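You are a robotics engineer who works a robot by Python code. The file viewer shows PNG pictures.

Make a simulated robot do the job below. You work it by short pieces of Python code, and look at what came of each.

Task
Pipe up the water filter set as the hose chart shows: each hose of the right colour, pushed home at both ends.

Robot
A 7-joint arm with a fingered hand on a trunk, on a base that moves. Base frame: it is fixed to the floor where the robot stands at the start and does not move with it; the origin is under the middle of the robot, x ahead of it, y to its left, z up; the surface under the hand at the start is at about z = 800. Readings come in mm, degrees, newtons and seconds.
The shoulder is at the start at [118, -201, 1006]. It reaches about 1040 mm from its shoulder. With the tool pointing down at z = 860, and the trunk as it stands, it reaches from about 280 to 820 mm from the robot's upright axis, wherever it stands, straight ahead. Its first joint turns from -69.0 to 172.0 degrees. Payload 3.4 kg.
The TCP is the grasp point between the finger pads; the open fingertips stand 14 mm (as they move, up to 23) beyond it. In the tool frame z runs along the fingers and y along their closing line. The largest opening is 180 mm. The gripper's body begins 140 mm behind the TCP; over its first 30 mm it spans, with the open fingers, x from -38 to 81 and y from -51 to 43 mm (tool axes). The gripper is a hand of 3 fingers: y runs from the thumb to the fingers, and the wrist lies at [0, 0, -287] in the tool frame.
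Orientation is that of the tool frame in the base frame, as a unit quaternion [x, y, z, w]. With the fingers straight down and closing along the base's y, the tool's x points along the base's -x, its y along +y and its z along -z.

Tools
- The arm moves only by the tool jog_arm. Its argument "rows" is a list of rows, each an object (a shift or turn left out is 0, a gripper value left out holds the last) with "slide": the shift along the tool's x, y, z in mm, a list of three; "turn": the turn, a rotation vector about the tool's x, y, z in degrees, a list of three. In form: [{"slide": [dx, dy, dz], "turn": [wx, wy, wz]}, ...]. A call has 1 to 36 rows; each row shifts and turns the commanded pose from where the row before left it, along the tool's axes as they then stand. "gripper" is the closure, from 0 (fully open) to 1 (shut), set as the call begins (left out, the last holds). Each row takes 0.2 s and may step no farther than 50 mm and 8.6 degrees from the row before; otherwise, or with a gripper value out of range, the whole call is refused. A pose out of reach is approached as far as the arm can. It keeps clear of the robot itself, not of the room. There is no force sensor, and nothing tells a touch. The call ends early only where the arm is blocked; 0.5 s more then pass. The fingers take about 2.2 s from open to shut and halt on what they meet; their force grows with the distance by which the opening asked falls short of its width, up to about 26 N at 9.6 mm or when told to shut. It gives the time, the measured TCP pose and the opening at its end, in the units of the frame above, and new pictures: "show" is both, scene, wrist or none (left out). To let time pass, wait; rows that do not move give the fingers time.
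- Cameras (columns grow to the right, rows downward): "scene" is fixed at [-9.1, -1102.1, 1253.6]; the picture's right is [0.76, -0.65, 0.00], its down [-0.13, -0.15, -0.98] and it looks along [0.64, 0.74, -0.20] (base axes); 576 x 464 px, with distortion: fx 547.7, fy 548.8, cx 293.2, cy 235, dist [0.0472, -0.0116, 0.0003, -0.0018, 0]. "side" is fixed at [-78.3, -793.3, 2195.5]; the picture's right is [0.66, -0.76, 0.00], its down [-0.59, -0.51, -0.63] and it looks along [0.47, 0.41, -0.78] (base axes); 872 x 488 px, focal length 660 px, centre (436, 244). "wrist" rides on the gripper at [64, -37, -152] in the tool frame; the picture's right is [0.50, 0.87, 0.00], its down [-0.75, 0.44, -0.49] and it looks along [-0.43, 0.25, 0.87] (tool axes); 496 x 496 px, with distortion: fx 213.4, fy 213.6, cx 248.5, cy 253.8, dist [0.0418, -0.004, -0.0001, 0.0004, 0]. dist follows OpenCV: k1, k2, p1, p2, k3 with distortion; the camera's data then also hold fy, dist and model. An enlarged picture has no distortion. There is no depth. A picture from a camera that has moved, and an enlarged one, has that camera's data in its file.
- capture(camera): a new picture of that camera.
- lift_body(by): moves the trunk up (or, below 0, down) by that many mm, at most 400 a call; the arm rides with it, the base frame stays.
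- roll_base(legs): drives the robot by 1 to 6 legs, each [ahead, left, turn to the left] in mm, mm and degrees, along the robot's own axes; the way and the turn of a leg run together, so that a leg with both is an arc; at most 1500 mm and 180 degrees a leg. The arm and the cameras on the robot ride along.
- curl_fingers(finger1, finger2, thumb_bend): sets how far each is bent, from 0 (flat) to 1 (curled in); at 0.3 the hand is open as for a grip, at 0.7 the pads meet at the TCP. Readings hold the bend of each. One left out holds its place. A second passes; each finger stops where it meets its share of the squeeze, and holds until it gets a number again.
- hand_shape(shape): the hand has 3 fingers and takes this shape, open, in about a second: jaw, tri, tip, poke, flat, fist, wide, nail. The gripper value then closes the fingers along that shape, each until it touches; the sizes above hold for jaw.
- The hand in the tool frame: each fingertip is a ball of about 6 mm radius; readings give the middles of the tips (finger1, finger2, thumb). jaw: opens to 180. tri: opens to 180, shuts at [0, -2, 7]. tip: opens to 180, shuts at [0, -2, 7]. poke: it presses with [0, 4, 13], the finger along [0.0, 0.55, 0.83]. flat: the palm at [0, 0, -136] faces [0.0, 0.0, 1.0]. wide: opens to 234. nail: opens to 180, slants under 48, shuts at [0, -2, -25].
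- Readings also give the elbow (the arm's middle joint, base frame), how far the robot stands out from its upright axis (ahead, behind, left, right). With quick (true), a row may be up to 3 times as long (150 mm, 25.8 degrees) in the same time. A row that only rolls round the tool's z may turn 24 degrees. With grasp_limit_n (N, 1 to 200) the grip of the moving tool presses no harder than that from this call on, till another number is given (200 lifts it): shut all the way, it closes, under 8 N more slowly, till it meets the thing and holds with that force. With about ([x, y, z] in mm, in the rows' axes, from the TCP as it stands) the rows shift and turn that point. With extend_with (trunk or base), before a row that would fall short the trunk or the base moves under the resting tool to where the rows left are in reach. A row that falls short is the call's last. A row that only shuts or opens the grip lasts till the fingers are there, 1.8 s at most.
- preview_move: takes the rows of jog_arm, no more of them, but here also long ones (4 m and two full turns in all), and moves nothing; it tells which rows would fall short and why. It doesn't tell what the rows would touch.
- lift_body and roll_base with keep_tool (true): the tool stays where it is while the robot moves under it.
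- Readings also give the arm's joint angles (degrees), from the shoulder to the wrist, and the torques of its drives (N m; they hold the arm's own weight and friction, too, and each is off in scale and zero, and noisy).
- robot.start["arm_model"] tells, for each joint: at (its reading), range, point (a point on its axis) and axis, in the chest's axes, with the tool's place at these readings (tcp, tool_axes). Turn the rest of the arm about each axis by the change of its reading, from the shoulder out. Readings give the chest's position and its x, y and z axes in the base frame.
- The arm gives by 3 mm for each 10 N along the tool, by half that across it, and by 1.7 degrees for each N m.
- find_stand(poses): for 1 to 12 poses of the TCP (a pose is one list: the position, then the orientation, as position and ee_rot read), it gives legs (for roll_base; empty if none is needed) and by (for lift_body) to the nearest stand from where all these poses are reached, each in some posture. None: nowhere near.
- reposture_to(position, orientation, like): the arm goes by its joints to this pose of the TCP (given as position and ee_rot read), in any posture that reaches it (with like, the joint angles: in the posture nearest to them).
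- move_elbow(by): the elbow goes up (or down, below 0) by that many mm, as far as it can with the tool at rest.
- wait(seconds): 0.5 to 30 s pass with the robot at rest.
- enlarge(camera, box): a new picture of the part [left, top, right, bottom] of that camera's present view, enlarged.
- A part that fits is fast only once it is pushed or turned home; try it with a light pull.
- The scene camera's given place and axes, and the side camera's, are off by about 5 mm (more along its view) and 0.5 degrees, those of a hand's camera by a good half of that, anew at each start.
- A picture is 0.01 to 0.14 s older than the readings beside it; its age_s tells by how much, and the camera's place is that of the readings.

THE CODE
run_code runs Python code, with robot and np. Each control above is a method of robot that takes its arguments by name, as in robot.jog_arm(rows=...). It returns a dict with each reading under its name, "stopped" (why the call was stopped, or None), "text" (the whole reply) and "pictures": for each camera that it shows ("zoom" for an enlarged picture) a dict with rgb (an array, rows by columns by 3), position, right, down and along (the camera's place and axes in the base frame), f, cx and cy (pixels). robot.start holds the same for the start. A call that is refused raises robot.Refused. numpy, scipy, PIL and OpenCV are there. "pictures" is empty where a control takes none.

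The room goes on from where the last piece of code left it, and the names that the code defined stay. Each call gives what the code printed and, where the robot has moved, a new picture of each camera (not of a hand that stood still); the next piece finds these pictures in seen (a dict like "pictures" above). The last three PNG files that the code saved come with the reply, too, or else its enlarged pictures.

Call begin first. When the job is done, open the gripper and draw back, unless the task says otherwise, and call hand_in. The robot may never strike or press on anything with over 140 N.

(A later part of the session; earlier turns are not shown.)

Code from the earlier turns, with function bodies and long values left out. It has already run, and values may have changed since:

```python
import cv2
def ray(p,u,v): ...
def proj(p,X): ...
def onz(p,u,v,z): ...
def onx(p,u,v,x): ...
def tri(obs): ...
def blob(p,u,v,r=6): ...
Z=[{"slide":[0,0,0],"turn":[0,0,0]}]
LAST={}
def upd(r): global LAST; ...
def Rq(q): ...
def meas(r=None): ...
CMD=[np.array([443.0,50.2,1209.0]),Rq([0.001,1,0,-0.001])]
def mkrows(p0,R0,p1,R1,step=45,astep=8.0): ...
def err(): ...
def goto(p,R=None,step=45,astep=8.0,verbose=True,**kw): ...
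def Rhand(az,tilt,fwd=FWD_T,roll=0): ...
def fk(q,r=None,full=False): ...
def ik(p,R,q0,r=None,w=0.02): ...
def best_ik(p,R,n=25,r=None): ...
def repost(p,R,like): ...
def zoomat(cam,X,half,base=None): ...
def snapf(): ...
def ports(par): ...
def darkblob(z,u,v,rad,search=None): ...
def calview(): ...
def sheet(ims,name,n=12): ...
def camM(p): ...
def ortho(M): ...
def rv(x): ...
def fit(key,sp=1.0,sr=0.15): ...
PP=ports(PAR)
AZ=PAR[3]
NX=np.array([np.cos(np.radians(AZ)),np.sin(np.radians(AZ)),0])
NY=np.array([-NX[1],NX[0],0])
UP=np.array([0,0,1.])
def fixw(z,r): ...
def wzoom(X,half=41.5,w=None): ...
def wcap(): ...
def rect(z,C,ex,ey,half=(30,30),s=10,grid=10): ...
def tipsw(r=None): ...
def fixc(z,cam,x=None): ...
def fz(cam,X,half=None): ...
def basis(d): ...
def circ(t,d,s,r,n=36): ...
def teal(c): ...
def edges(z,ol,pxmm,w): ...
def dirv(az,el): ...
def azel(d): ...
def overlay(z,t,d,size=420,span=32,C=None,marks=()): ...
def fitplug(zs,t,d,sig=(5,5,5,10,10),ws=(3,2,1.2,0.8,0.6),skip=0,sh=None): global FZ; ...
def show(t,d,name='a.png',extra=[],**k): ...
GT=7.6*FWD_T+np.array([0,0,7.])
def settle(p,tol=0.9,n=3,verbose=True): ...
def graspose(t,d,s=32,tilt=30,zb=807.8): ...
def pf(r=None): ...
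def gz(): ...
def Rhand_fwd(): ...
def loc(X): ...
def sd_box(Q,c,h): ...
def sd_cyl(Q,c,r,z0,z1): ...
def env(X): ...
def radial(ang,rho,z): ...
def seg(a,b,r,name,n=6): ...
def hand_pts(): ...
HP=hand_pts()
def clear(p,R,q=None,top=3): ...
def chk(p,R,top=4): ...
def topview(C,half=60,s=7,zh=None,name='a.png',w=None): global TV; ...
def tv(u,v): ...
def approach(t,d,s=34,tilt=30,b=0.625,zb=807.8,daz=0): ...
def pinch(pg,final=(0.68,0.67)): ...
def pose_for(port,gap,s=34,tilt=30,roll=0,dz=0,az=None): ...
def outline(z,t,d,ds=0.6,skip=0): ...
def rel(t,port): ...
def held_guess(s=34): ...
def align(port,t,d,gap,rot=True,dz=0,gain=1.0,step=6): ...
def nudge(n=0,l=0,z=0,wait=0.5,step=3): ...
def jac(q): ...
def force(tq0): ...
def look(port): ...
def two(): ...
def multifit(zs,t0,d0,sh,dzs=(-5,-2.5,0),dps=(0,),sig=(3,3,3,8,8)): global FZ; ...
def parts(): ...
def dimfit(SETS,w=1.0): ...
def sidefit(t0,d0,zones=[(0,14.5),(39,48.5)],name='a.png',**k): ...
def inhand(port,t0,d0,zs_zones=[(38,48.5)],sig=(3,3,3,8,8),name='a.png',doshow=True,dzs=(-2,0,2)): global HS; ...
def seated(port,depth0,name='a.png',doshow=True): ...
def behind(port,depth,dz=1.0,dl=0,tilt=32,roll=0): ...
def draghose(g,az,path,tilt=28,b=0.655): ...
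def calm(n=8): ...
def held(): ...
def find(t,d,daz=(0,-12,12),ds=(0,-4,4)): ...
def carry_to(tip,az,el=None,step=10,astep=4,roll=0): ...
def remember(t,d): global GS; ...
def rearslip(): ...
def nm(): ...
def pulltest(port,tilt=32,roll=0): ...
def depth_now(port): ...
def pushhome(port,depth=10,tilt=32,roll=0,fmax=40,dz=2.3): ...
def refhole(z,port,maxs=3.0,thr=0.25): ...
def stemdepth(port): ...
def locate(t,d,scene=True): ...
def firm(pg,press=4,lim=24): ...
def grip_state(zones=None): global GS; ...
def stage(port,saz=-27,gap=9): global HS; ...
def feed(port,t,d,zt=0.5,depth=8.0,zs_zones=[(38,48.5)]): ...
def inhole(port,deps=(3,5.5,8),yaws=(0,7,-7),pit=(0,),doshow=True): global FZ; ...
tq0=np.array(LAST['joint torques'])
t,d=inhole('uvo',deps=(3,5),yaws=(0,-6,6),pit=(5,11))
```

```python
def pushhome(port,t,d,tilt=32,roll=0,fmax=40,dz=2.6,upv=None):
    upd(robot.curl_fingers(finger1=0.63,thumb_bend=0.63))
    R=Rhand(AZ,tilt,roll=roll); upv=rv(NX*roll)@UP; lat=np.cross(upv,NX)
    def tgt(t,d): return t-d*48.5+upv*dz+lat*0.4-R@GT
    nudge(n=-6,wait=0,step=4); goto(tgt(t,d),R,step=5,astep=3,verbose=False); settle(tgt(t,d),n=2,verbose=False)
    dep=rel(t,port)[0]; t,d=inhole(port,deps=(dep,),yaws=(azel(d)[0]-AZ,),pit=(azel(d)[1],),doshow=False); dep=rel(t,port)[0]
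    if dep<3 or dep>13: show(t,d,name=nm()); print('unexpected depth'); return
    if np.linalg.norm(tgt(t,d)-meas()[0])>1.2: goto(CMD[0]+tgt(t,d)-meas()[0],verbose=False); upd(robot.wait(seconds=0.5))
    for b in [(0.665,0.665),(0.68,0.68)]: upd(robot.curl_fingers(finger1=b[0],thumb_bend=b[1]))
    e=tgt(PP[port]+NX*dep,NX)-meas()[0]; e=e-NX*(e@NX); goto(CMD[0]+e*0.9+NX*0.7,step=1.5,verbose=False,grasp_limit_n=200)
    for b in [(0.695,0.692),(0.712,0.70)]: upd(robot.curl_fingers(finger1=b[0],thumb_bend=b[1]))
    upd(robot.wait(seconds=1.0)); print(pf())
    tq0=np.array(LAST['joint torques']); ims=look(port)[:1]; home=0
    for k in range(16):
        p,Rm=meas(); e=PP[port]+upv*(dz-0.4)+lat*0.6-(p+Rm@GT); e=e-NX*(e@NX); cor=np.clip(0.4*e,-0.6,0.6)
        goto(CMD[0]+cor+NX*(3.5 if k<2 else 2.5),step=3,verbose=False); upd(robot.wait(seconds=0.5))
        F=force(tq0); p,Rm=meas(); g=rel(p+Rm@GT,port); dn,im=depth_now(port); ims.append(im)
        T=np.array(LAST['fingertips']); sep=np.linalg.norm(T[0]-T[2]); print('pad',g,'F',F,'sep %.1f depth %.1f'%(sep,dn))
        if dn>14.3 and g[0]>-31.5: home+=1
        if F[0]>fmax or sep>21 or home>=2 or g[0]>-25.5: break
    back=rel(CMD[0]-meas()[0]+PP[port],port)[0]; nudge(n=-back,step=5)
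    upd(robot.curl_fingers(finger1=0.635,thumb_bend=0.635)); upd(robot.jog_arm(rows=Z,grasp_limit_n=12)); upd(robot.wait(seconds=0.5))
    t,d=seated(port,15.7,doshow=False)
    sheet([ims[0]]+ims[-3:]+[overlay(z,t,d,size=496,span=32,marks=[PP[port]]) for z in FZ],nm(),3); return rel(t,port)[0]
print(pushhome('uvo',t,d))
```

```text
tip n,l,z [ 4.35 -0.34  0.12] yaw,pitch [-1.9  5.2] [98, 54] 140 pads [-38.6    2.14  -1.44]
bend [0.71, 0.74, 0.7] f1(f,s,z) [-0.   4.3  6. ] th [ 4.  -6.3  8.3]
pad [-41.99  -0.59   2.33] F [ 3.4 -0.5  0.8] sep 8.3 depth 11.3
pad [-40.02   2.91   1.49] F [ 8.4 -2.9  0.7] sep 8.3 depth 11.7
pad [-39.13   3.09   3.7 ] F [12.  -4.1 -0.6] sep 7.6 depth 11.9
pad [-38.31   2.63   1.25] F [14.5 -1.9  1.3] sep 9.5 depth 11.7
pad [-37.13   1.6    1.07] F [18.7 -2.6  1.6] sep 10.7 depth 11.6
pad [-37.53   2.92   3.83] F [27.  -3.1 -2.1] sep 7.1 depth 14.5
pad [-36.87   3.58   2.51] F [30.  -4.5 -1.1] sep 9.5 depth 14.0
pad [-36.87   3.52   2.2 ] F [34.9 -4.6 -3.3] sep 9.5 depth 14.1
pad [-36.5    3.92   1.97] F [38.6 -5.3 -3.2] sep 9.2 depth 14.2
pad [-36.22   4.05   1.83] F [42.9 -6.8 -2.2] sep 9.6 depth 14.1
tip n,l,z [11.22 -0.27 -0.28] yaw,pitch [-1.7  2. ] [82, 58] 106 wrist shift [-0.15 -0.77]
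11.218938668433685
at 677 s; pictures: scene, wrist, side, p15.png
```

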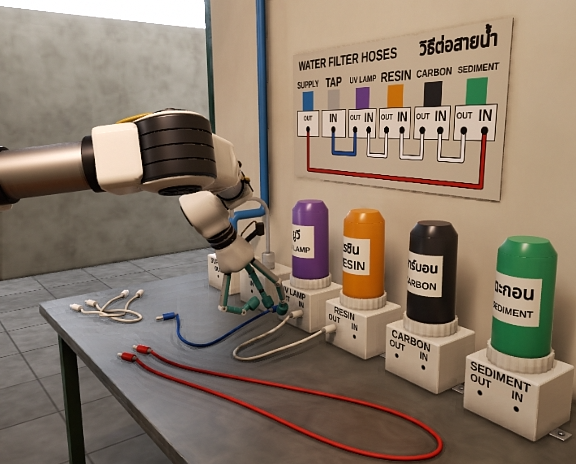

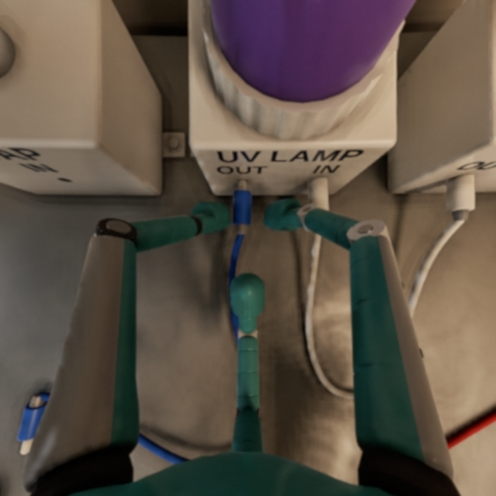

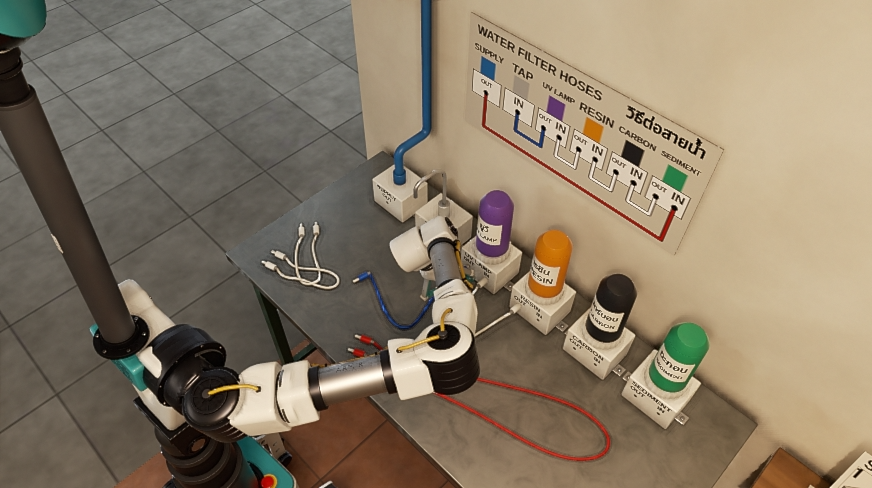

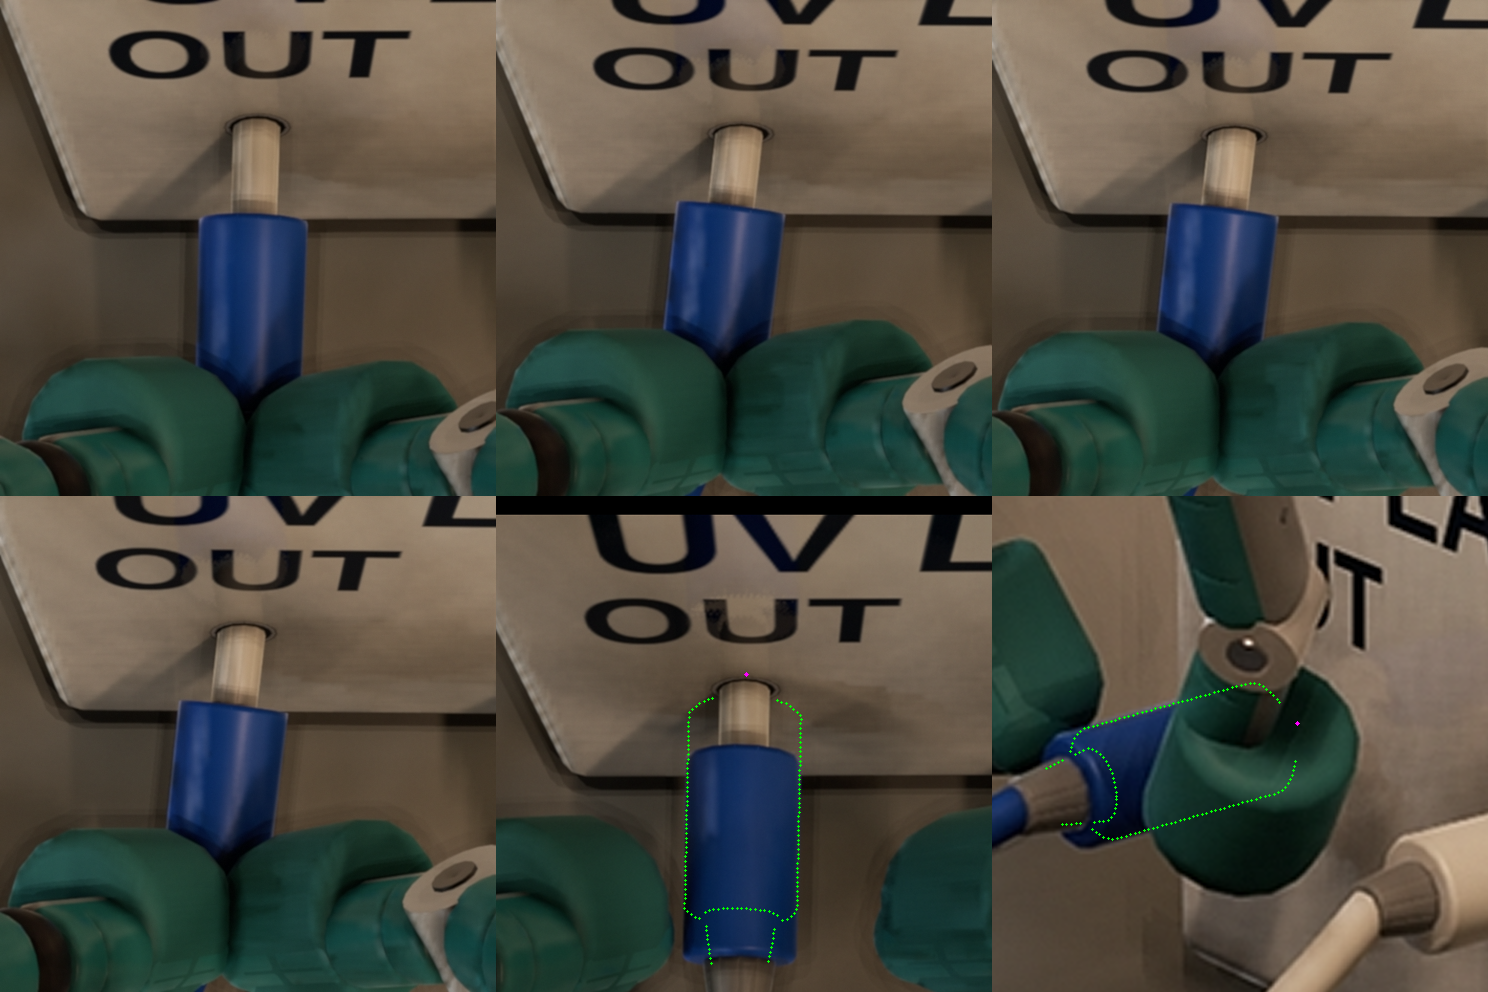

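```python
def oscore(z,t,d):
    if 'sm' not in z: z['sm']=cv2.GaussianBlur(z['rgb'].astype(np.float32),(0,0),1.0)
    ol,pm=outline(z,t,d,ds=0.7); q=np.array([o[2] for o in ol],np.float32); n=np.array([o[1] for o in ol],np.float32); s=np.array([o[0][0] for o in ol])
    f=lambda A: cv2.remap(z['sm'],A[None,:,0].copy(),A[None,:,1].copy(),cv2.INTER_LINEAR)[0]
    a,b=f(q-n*0.45*pm),f(q+n*0.45*pm); g=np.clip(np.linalg.norm(a-b,axis=1),0,30)*(~teal(a))
    ax=proj(z,t)-proj(z,t-d*10); ax/=np.linalg.norm(ax)
    return (g*(1+2.5*np.abs(n@ax))).sum()
def depth_now(port,yaw0=0,lo=2,hi=16.3):
    zw=wzoom(PP[port]-NX*18); res=[]
    for y in (yaw0-4,yaw0,yaw0+4):
        dd=dirv(AZ+y,0)
        for dep in np.arange(lo,hi,0.8):
            zw['zones']=[(15.5,30)]; res.append((max(oscore(zw,PP[port]+dd*dep+NY*l,dd) for l in (-0.8,0,0.8)),dep,y))
    sc,dep,y=max(res); dd=dirv(AZ+y,0); zw['zones']=[(min(dep+2,15.5),32)]
    t,d,info=fitplug([zw],PP[port]+dd*dep,dd,sig=(1,1,0.3,3,0.5),sh=[0.01],ws=(1.2,0.6))
    return rel(t,port)[0],azel(d)[0]-AZ,overlay(FZ[0],t,d,size=450,span=30)
import time as _t; t_=_t.time(); dn,yw,im=depth_now('uvo'); print(dn,yw,_t.time()-t_)
nudge(z=1)
t,d=inhole('uvo',deps=(dn,),yaws=(yw,),pit=(0,5,9))
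```

```text
Traceback (most recent call last):
  File "code82", line 14, in depth_now
    zw['zones']=[(15.5,30)]; res.append((max(oscore(zw,PP[port]+dd*dep+NY*l,dd) for l in (-0.8,0,0.8)),dep,y))
                                         ~~~^^^^^^^^^^^^^^^^^^^^^^^^^^^^^^^^^^^^^^^^^^^^^^^^^^^^^^^^^^
  File "code82", line 14, in <genexpr>
    zw['zones']=[(15.5,30)]; res.append((max(oscore(zw,PP[port]+dd*dep+NY*l,dd) for l in (-0.8,0,0.8)),dep,y))
                                             ~~~~~~^^^^^^^^^^^^^^^^^^^^^^^^^^^^
  File "code82", line 6, in oscore
    a,b=f(q-n*0.45*pm),f(q+n*0.45*pm); g=np.clip(np.linalg.norm(a-b,axis=1),0,30)*(~teal(a))
        ~^^^^^^^^^^^^^
  File "code82", line 5, in <lambda>
    f=lambda A: cv2.remap(z['sm'],A[None,:,0].copy(),A[None,:,1].copy(),cv2.INTER_LINEAR)[0]
                ~~~~~~~~~^^^^^^^^^^^^^^^^^^^^^^^^^^^^^^^^^^^^^^^^^^^^^^^^^^^^^^^^^^^^^^^^
cv2.error: OpenCV(4.12.0) /io/opencv/modules/imgproc/src/imgwarp.cpp:1821: error: (-215:Assertion failed) ((map1.type() == CV_32FC2 || map1.type() == CV_16SC2) && map2.empty()) || (map1.type() == CV_32FC1 && map2.type() == CV_32FC1) in function 'remap'
at 677 s; pictures: 1502_zoom.png
```

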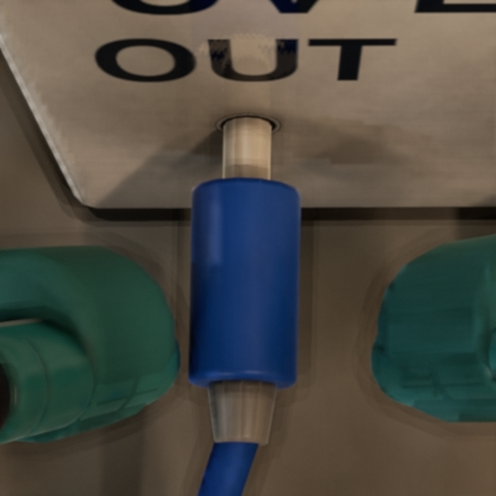

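```python
def oscore(z,t,d):
    if 'sm' not in z: z['sm']=cv2.GaussianBlur(z['rgb'].astype(np.float32),(0,0),1.0)
    ol,pm=outline(z,t,d,ds=0.7); q=np.array([o[2] for o in ol]); n=np.array([o[1] for o in ol])
    ax=proj(z,t)-proj(z,t-d*10); ax/=np.linalg.norm(ax)
    return q,n,pm,1+2.5*np.abs(n@ax)
def depth_now(port,yaw0=0,lo=2,hi=16.6):
    zw=wzoom(PP[port]-NX*18); zw['zones']=[(15.5,30)]; res=[]
    for y in yaw0+np.array([-6,-3,0,3,6]):
        dd=dirv(AZ+y,0); t0=PP[port]+dd*9; q,n,pm,w=oscore(zw,t0,dd); c0=proj(zw,t0-dd*17)
        f=lambda A: cv2.remap(zw['sm'],A[None,:,0].astype(np.float32),A[None,:,1].astype(np.float32),cv2.INTER_LINEAR)[0]
        for dep in np.arange(lo,hi,0.4):
            for l in np.arange(-1.6,1.7,0.4):
                qq=q+proj(zw,PP[port]+dd*(dep-17)+NY*l)-c0; a,b=f(qq-n*0.4*pm),f(qq+n*0.4*pm)
                res.append(((np.clip(np.linalg.norm(a-b,axis=1),0,35)*(~teal(a))*w).sum(),dep,y,l))
    sc,dep,y,l=max(res); dd=dirv(AZ+y,0); zw['zones']=[(min(dep+2,15.5),32)]
    t,d,info=fitplug([zw],PP[port]+dd*dep+NY*l,dd,sig=(1,1,0.3,3,0.5),sh=[0.01],ws=(0.9,0.6))
    return rel(t,port)[0],azel(d)[0]-AZ,overlay(FZ[0],t,d,size=450,span=30)
t_=_t.time(); dn,yw,im=depth_now('uvo'); print(dn,yw,_t.time()-t_)
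t,d=inhole('uvo',deps=(dn,),yaws=(yw,),pit=(0,5,9))
```

```text
5.551642333689383 -1.1292896818803522 3.8889169692993164
tip n,l,z [ 6.67 -0.27 -0.2 ] yaw,pitch [-1.3  2.2] [98, 61] 154 pads [-32.66  -3.41   1.71]
at 677 s; pictures: p16.png
```

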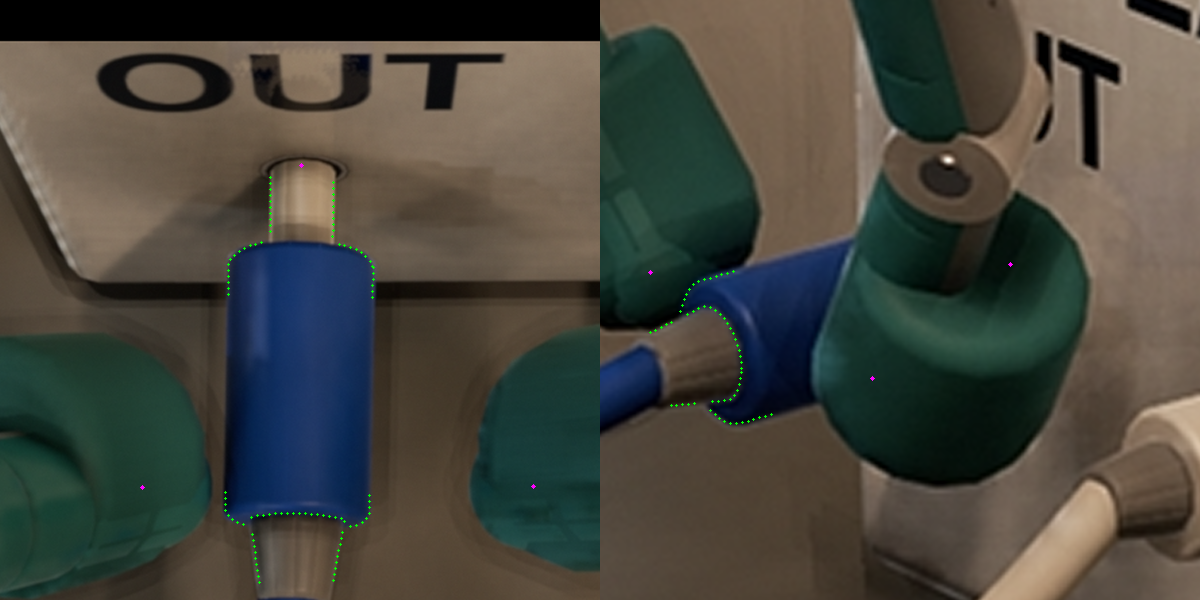

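```python
def pushhome(port,t,d,tilt=32,roll=0,fmax=36,dz=2.2):
    upd(robot.curl_fingers(finger1=0.63,thumb_bend=0.63))
    R=Rhand(AZ,tilt,roll=roll); upv=rv(NX*roll)@UP; lat=np.cross(upv,NX)
    def tgt(t,d): return t-d*48.5+upv*dz+lat*0.3-R@GT
    nudge(n=-6,wait=0,step=4); goto(tgt(t,d),R,step=5,astep=3,verbose=False); settle(tgt(t,d),n=2,verbose=False)
    dep=rel(t,port)[0]; t,d=inhole(port,deps=(dep,),yaws=(azel(d)[0]-AZ,),pit=(azel(d)[1],),doshow=False); dep=rel(t,port)[0]
    if dep<3 or dep>16.5: show(t,d,name=nm()); print('unexpected depth'); return
    if np.linalg.norm(tgt(t,d)-meas()[0])>1.2: goto(CMD[0]+tgt(t,d)-meas()[0],verbose=False); upd(robot.wait(seconds=0.5))
    for b in [(0.665,0.665),(0.68,0.68),(0.692,0.69),(0.70,0.696)]: upd(robot.curl_fingers(finger1=b[0],thumb_bend=b[1]))
    sepf=lambda: np.linalg.norm(np.array(LAST['fingertips'][0])-LAST['fingertips'][2])
    print('on ferrule',pf(),'sep %.1f'%sepf())
    e=(PP[port]+NX*(dep-48.5))-(t-d*48.5); e=e-NX*(e@NX); goto(CMD[0]+e*0.9+NX*0.7,step=1.5,verbose=False,grasp_limit_n=200)
    upd(robot.curl_fingers(finger1=0.712,thumb_bend=0.70)); upd(robot.wait(seconds=1.0)); print(pf(),'sep %.1f'%sepf())
    tq0=np.array(LAST['joint torques']); ims=look(port)[:1]; home=0; yw=0
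    for k in range(16):
        if sepf()<11.5 or sepf()>21: print('lost the ferrule'); break
        p,Rm=meas(); ez=(PP[port]+upv*(dz-0.6)-(p+Rm@GT))@upv
        cor=upv*np.clip(0.3*ez,-0.5,0.5)+NY*np.clip(0.45*yw,-1.2,1.2)
        goto(CMD[0]+cor+NX*(3 if k<2 else 2.5),step=3,verbose=False); upd(robot.wait(seconds=0.5))
        F=force(tq0); p,Rm=meas(); g=rel(p+Rm@GT,port); dn,yw,im=depth_now(port,lo=max(2,dep-2.5)); dn+=0.8; ims.append(im)
        print('pad',g,'F',F,'sep %.1f depth %.1f yaw %.1f'%(sepf(),dn,yw))
        if dn>14.3 and g[0]>-31.5: home+=1
        if dn<8 and F[0]>14: print('jam'); break
        if F[0]>fmax or home>=2 or g[0]>-25.5: break
    back=rel(CMD[0]-meas()[0]+PP[port],port)[0]; nudge(n=-back,step=5)
    upd(robot.curl_fingers(finger1=0.635,thumb_bend=0.635)); upd(robot.jog_arm(rows=Z,grasp_limit_n=12)); upd(robot.wait(seconds=0.5))
    dn,yw,im=depth_now(port); t,d=inhole(port,deps=(dn+0.8,),yaws=(yw,),pit=(0,3),doshow=False)
    sheet([cv2.resize(ims[0],(450,450))]+[cv2.resize(i,(450,450)) for i in ims[-3:]]+[overlay(z,t,d,size=450,span=32,marks=[PP[port]]) for z in FZ],nm(),3); return t,d
t,d=pushhome('uvo',t,d)
```

```text
tip n,l,z [ 6.48 -0.8   0.44] yaw,pitch [-1.3  2.9] [94, 35] 120 pads [-38.83   1.79   1.71]
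on ferrule bend [0.69, 0.74, 0.68] f1(f,s,z) [4.3 6.7 7.8] th [ 5.  -8.8  7.1] sep 15.5
bend [0.69, 0.74, 0.68] f1(f,s,z) [3.  7.5 7.1] th [ 4.5 -7.8  6.1] sep 15.4
pad [-38.94   0.33   0.33] F [ 2.6 -0.5  0.6] sep 11.6 depth 7.6 yaw -1.3
pad [-36.96   0.65   1.15] F [ 6.1 -0.3 -0. ] sep 10.0 depth 9.8 yaw -1.1
lost the ferrule
tip n,l,z [ 7.54 -0.53  0.3 ] yaw,pitch [0.6 2.6] [91, 59] 145 pads [-35.46  -1.44   3.12]
at 697 s; pictures: scene, wrist, side, p17.png
```

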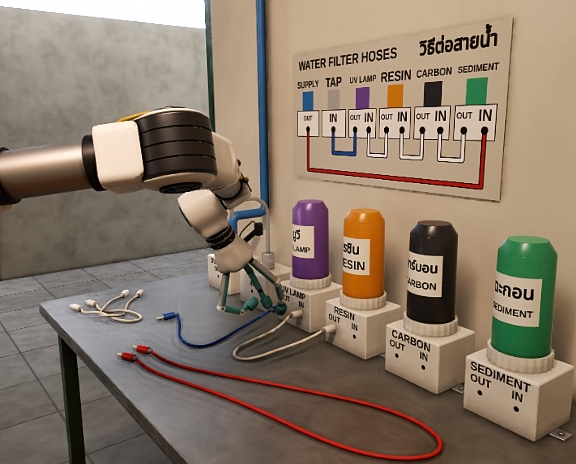

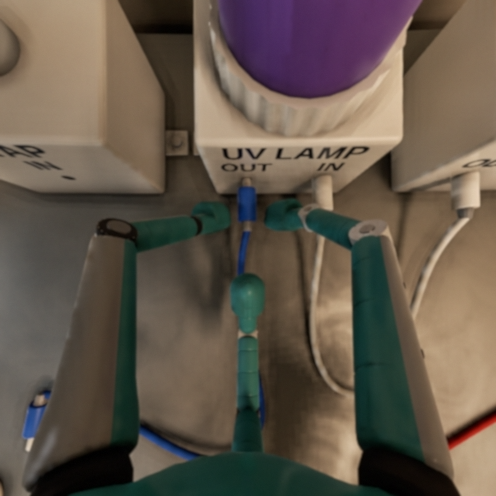

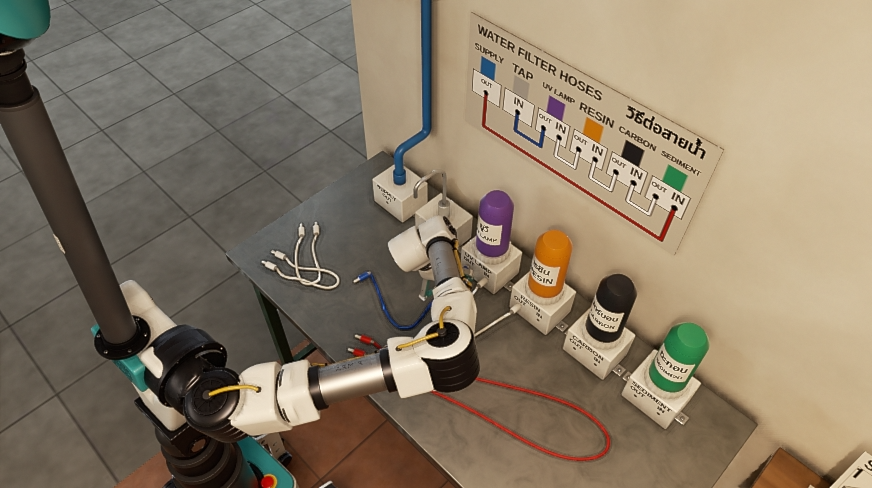

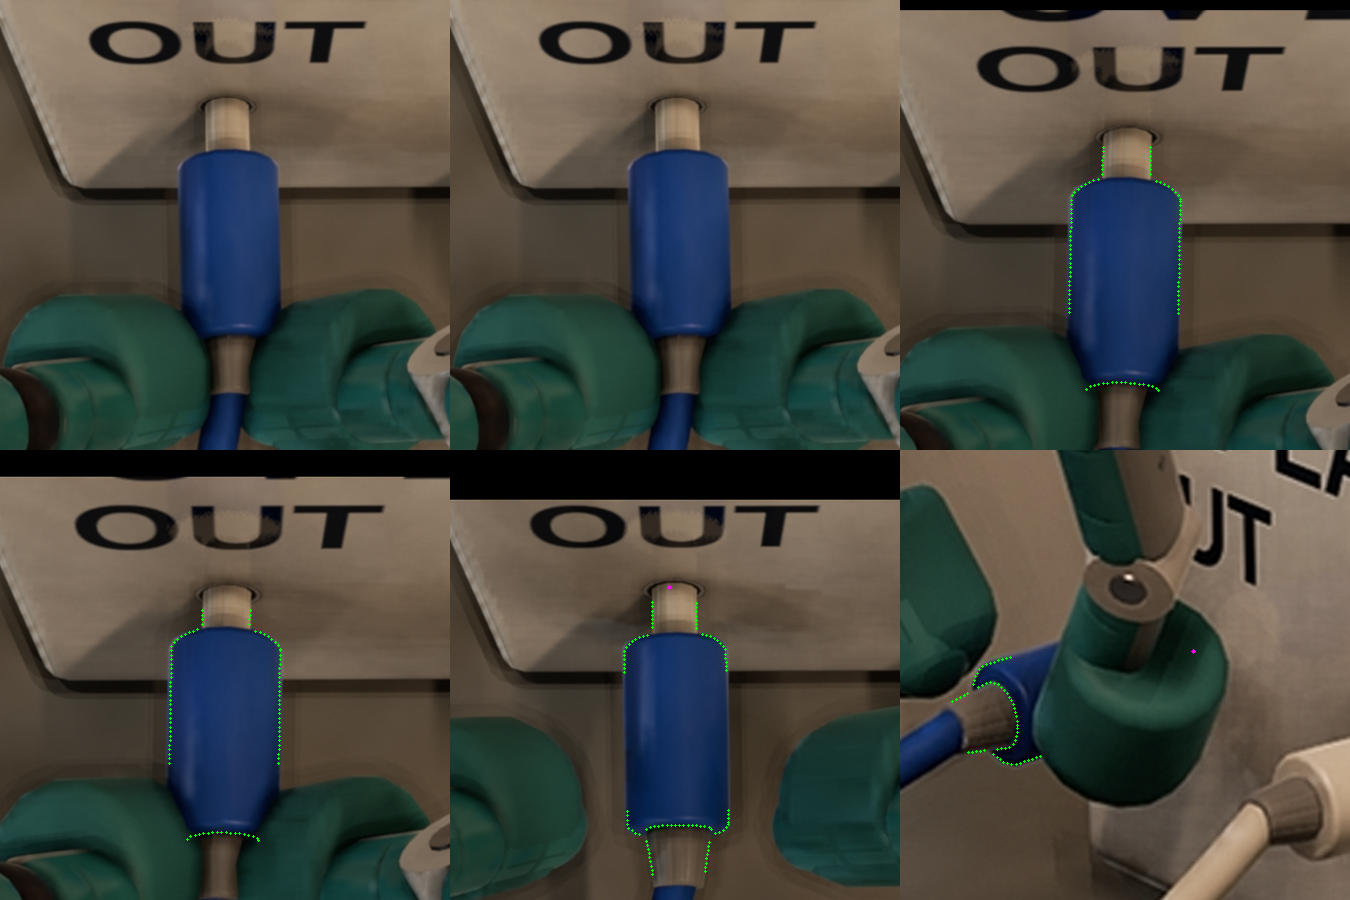

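```python
sepf=lambda: float(np.linalg.norm(np.array(LAST['fingertips'][0])-LAST['fingertips'][2]))
def pushhome(port,t,d,tilt=32,roll=0,fmax=36,dz=2.8):
    upd(robot.curl_fingers(finger1=0.63,thumb_bend=0.63))
    R=Rhand(AZ,tilt,roll=roll); upv=rv(NX*roll)@UP; lat=np.cross(upv,NX)
    def tgt(t,d): return t-d*48.5+upv*dz+lat*0.3-R@GT
    nudge(n=-6,wait=0,step=4); goto(tgt(t,d),R,step=5,astep=3,verbose=False); upd(robot.wait(seconds=0.5))
    dep=rel(t,port)[0]; t,d=inhole(port,deps=(dep,),yaws=(azel(d)[0]-AZ,),pit=(azel(d)[1],),doshow=False); dep=rel(t,port)[0]
    if dep<3 or dep>16.5: show(t,d,name=nm()); print('unexpected depth'); return
    goto(CMD[0]+0.6*(tgt(t,d)-meas()[0]),verbose=False); upd(robot.wait(seconds=0.5)); print('start off',rel(meas()[0]-tgt(t,d)+PP[port],port),'cmd off',rel(CMD[0]-tgt(t,d)+PP[port],port))
    for b in [(0.665,0.665),(0.68,0.68),(0.692,0.69)]: upd(robot.curl_fingers(finger1=b[0],thumb_bend=b[1]))
    print('on ferrule',pf(),'sep %.1f'%sepf()); ims=[cv2.resize(i,(450,450)) for i in look(port)]
    e=(PP[port]+NX*(dep-48.5))-(t-d*48.5); e=e-NX*(e@NX); upd(robot.jog_arm(rows=Z,grasp_limit_n=200))
    tq0=np.array(LAST['joint torques']); home=0; yw=0; lev=0; LV=[(9,(0.70,0.696)),(16,(0.712,0.702))]
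    for k in range(16):
        if sepf()<11 or sepf()>22: print('lost the ferrule'); break
        cor=(e*0.4 if k in (0,1) else 0)+NY*np.clip(0.4*yw,-1.0,1.0)*(k>1)
        goto(CMD[0]+cor+NX*2.5,step=3,verbose=False); upd(robot.wait(seconds=0.5))
        F=force(tq0); p,Rm=meas(); g=rel(p+Rm@GT,port); dn,yw,im=depth_now(port,lo=max(2,dep-2.5)); dn+=0.8; ims.append(im)
        print('pad',g,'F',F,'sep %.1f depth %.1f yaw %.1f'%(sepf(),dn,yw))
        if dn>14.3 and g[0]>-31.5: home+=1
        if dn<7.5 and F[0]>14: print('jam'); break
        if F[0]>fmax or home>=2 or g[0]>-25.5: break
        if lev<2 and F[0]>LV[lev][0] and not home: upd(robot.curl_fingers(finger1=LV[lev][1][0],thumb_bend=LV[lev][1][1])); lev+=1
    back=rel(CMD[0]-meas()[0]+PP[port],port)[0]; nudge(n=-back,step=5)
    upd(robot.curl_fingers(finger1=0.635,thumb_bend=0.635)); upd(robot.jog_arm(rows=Z,grasp_limit_n=12)); upd(robot.wait(seconds=0.5))
    dn,yw,im=depth_now(port); t,d=inhole(port,deps=(dn+0.8,),yaws=(yw,),pit=(0,3),doshow=False)
    sheet(ims[:2]+ims[-2:]+[overlay(z,t,d,size=450,span=32,marks=[PP[port]]) for z in FZ],nm(),3); return t,d
t,d=pushhome('uvo',t,d)
```

```text
tip n,l,z [ 7.08 -1.2   0.37] yaw,pitch [0.6 2.4] [92, 44] 129 pads [-38.91  -0.87   2.32]
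start off [-0.61  0.95 -0.12] cmd off [ 0.84  0.03 -0.17]
on ferrule bend [0.68, 0.74, 0.68] f1(f,s,z) [5.  7.6 8.6] th [ 4.8 -7.4  6.4] sep 15.1
pad [-38.96   0.72   1.78] F [ 2.9  0.2 -1.6] sep 16.2 depth 7.3 yaw -1.4
pad [-39.15   0.39   2.74] F [ 6.6  1.5 -0.6] sep 14.8 depth 5.8 yaw -2.8
pad [-38.22   1.47   4.31] F [13.8  0.6 -2.8] sep 15.9 depth 8.6 yaw -1.5
pad [-35.7    2.77   4.83] F [12.5 -1.6 -1.8] sep 15.6 depth 8.9 yaw -1.7
pad [-34.72   1.54   3.87] F [17.4 -0.8 -4.9] sep 15.6 depth 8.4 yaw 0.1
pad [-33.15   0.68   5.71] F [20.9  0.5 -7.8] sep 14.1 depth 9.0 yaw -1.4
pad [-29.     1.55   8.55] F [15.9 -2.8 -9.2] sep 17.3 depth 9.0 yaw -1.1
pad [-28.47   1.18   7.52] F [18.8 -2.5 -9. ] sep 17.1 depth 7.8 yaw -0.9
pad [-25.96   2.48   8.92] F [ 20.2  -3.9 -10.1] sep 17.0 depth 9.1 yaw -1.4
pad [-22.93   0.85   9.06] F [ 17.   -1.5 -10. ] sep 21.0 depth 8.5 yaw -1.3
tip n,l,z [9.45 0.16 0.38] yaw,pitch [0.3 4.4] [64, 62] 116 pads [-19.46  -2.76   3.59]
at 724 s; pictures: scene, wrist, side, p18.png
```

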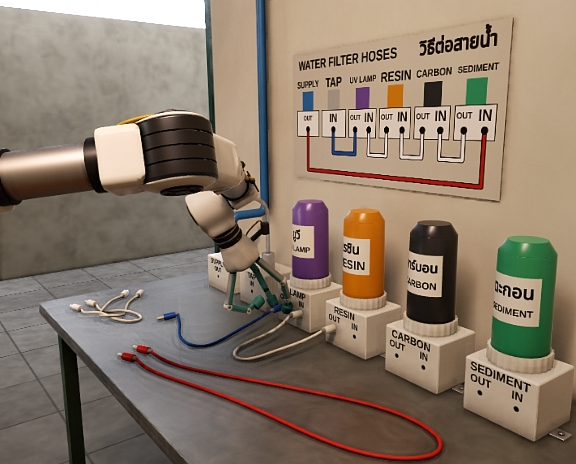

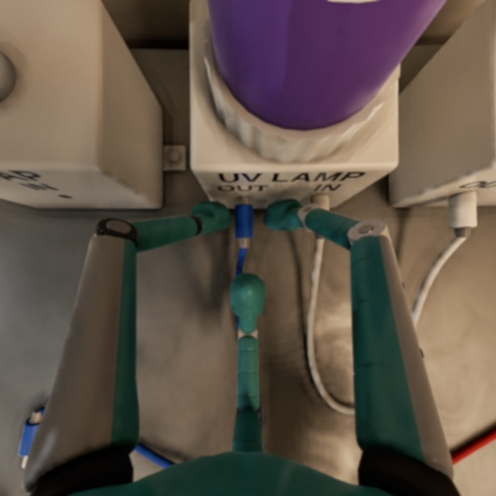

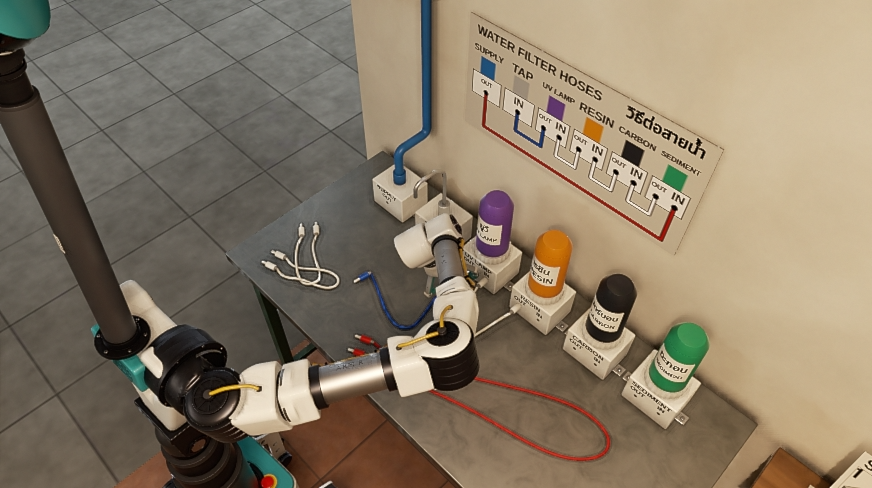

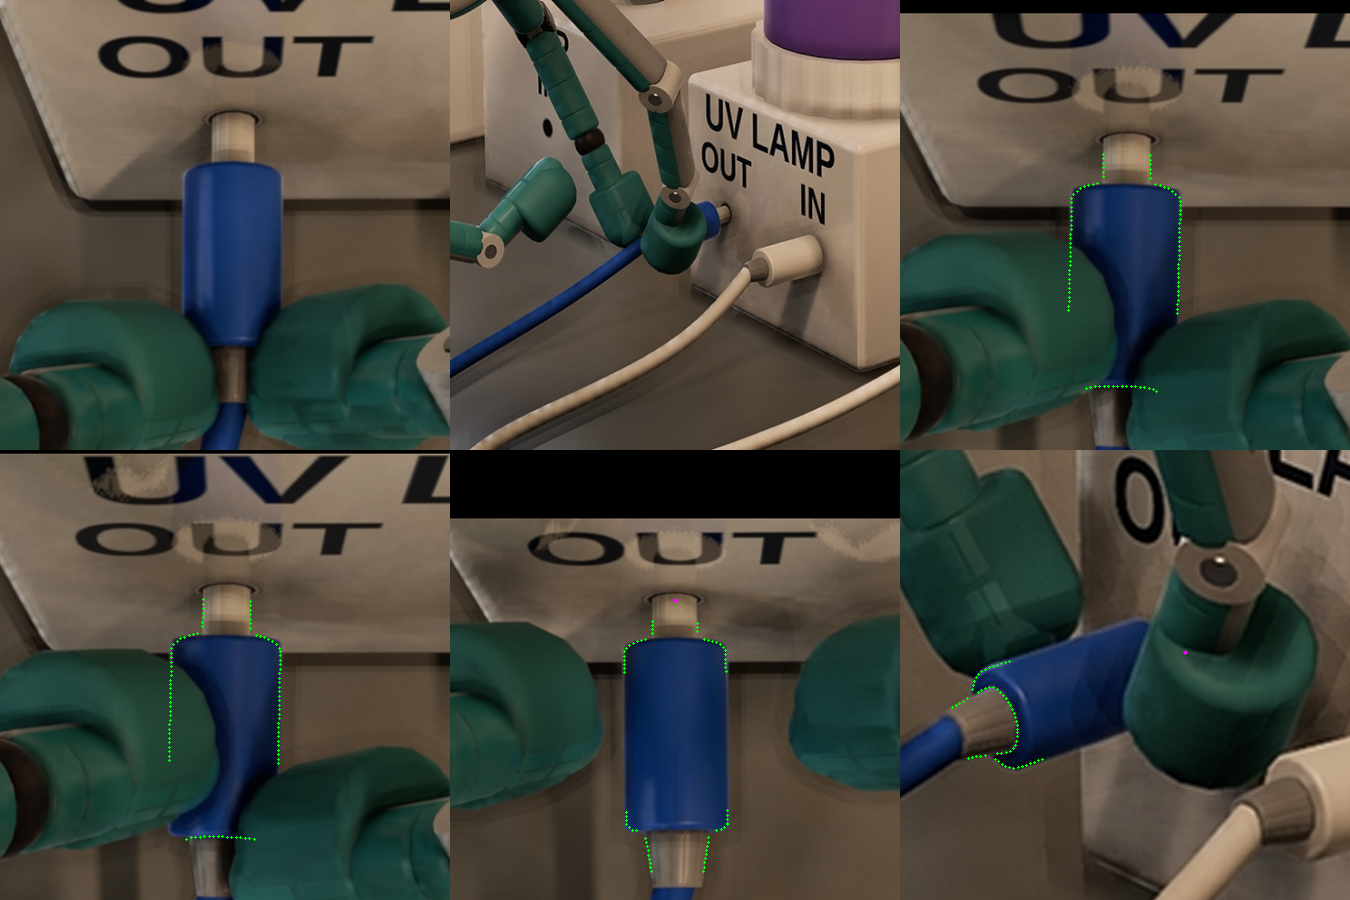

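```python
nudge(n=-15,z=12,step=6); goto(CMD[0]-NX*40+UP*60,step=15,verbose=False)
FB=np.array([0,-1.,0]); GB=np.array([0,0,7.])
def hand_ptsB():
    H=[]
    for ang in (30,150,-90):
        H+=seg(radial(ang,34,2),radial(ang,36,0),13,'cap',2)+seg(radial(ang,50,-22),radial(ang,66,-68),8,'finger')+seg(radial(ang,66,-68),radial(ang,38,-140),9,'finger')
    return H+[h for h in HP if h[2] in('palm','wrist','wrist2','camera')]
HPB=hand_ptsB(); HPA=list(HP)
def chkB(p,R,q0=None,top=5):
    global HP
    HP=HPB; q,e=ik(np.array(p,float),R,np.array(LAST['joint angles'] if q0 is None else q0,float)); c=clear(np.array(p,float),R,q,top); HP=HPA
    print('q',q.round(0),'ikerr',round(e,1),'elbow',fk(q,full=True)[2][3].round(0),c); return q
print(LAST['joint angles'],LAST['trunk travel left (down, up)'],LAST['chest position'])
for n in ['uvo','tap','sup','rei','cai','sei']:
    R=Rhand(AZ,80,fwd=FB); print(n,end=' '); chkB(PP[n]-NX*32-R@GB,R,q0=[100,60,-110,110,-170,50,0])
R=Rhand(AZ,80,fwd=FB); p=PP['uvo']-NX*32-R@GB
for q in best_ik(p,R,10)[:5]: chkB(p,R,q)
```

```text
[115.7, 47.2, -111.7, 104.0, -108.4, 64.8, 6.3] [-268.0, 274.0] [34.3, -3.9, 1163.4]
uvo q [   7.  -14.   14.  110. -164.   31.  -29.] ikerr 0.1 elbow [  86. -119.  786.] [(('forearm', 'table'), 3), (('cap', 'table'), 10), (('finger', 'table'), 11), (('cap', 'box2'), 18), (('palm', 'table'), 18)]
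tap q [ 108.    0. -144.  102. -164.   86.  145.] ikerr 0.1 elbow [ 431. -184. 1216.] [(('cap', 'table'), 10), (('finger', 'table'), 11), (('cap', 'box1'), 18), (('palm', 'table'), 18), (('wrist2', 'table'), 25)]
sup q [  96.   -9. -125.   82. -164.   87.  125.] ikerr 0.0 elbow [ 425. -114. 1144.] [(('cap', 'table'), 10), (('finger', 'table'), 11), (('cap', 'box0'), 18), (('palm', 'table'), 18), (('wrist2', 'table'), 25)]
rei q [   1.   45.    5.  105. -164.   22.   30.] ikerr 0.0 elbow [  61. -475.  887.] [(('cap', 'table'), 10), (('finger', 'table'), 11), (('cap', 'box3'), 18), (('palm', 'table'), 18), (('wrist2', 'table'), 25)]
cai q [  74.   81. -109.   78.  -86.  -30.    1.] ikerr 0.0 elbow [ 127. -578. 1118.] [(('cap', 'table'), 10), (('finger', 'table'), 11), (('cap', 'box4'), 18), (('palm', 'table'), 18), (('wrist2', 'table'), 25)]
sei q [  70.   77. -100.   47. -132.  -35.   53.] ikerr 0.0 elbow [ 155. -570. 1104.] [(('cap', 'table'), 10), (('finger', 'table'), 11), (('cap', 'box5'), 18), (('palm', 'table'), 18), (('wrist2', 'table'), 25)]
q [ 21.  35. -46. 105. -42. -51. -99.] ikerr 0.0 elbow [ 160. -401.  849.] [(('cap', 'table'), 10), (('finger', 'table'), 11), (('forearm', 'table'), 17), (('cap', 'box2'), 18), (('palm', 'table'), 18)]
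q [ 38.  45. -70. 106. -39. -61. -82.] ikerr 0.0 elbow [ 216. -455.  920.] [(('cap', 'table'), 10), (('finger', 'table'), 11), (('cap', 'box2'), 18), (('palm', 'table'), 18), (('wrist2', 'table'), 25)]
q [ 25.  39. -36. 117. 159.  55.  64.] ikerr 0.0 elbow [ 178. -432.  878.] [(('cap', 'table'), 10), (('finger', 'table'), 11), (('cap', 'box2'), 18), (('palm', 'table'), 18), (('wrist2', 'table'), 25)]
q [  8. -22.   2. 110. -13. -31. 170.] ikerr 0.0 elbow [ 94. -58. 806.] [(('forearm', 'table'), 9), (('cap', 'table'), 10), (('finger', 'table'), 11), (('cap', 'box2'), 18), (('palm', 'table'), 18)]
at 727 s; pictures: scene, wrist, side
```

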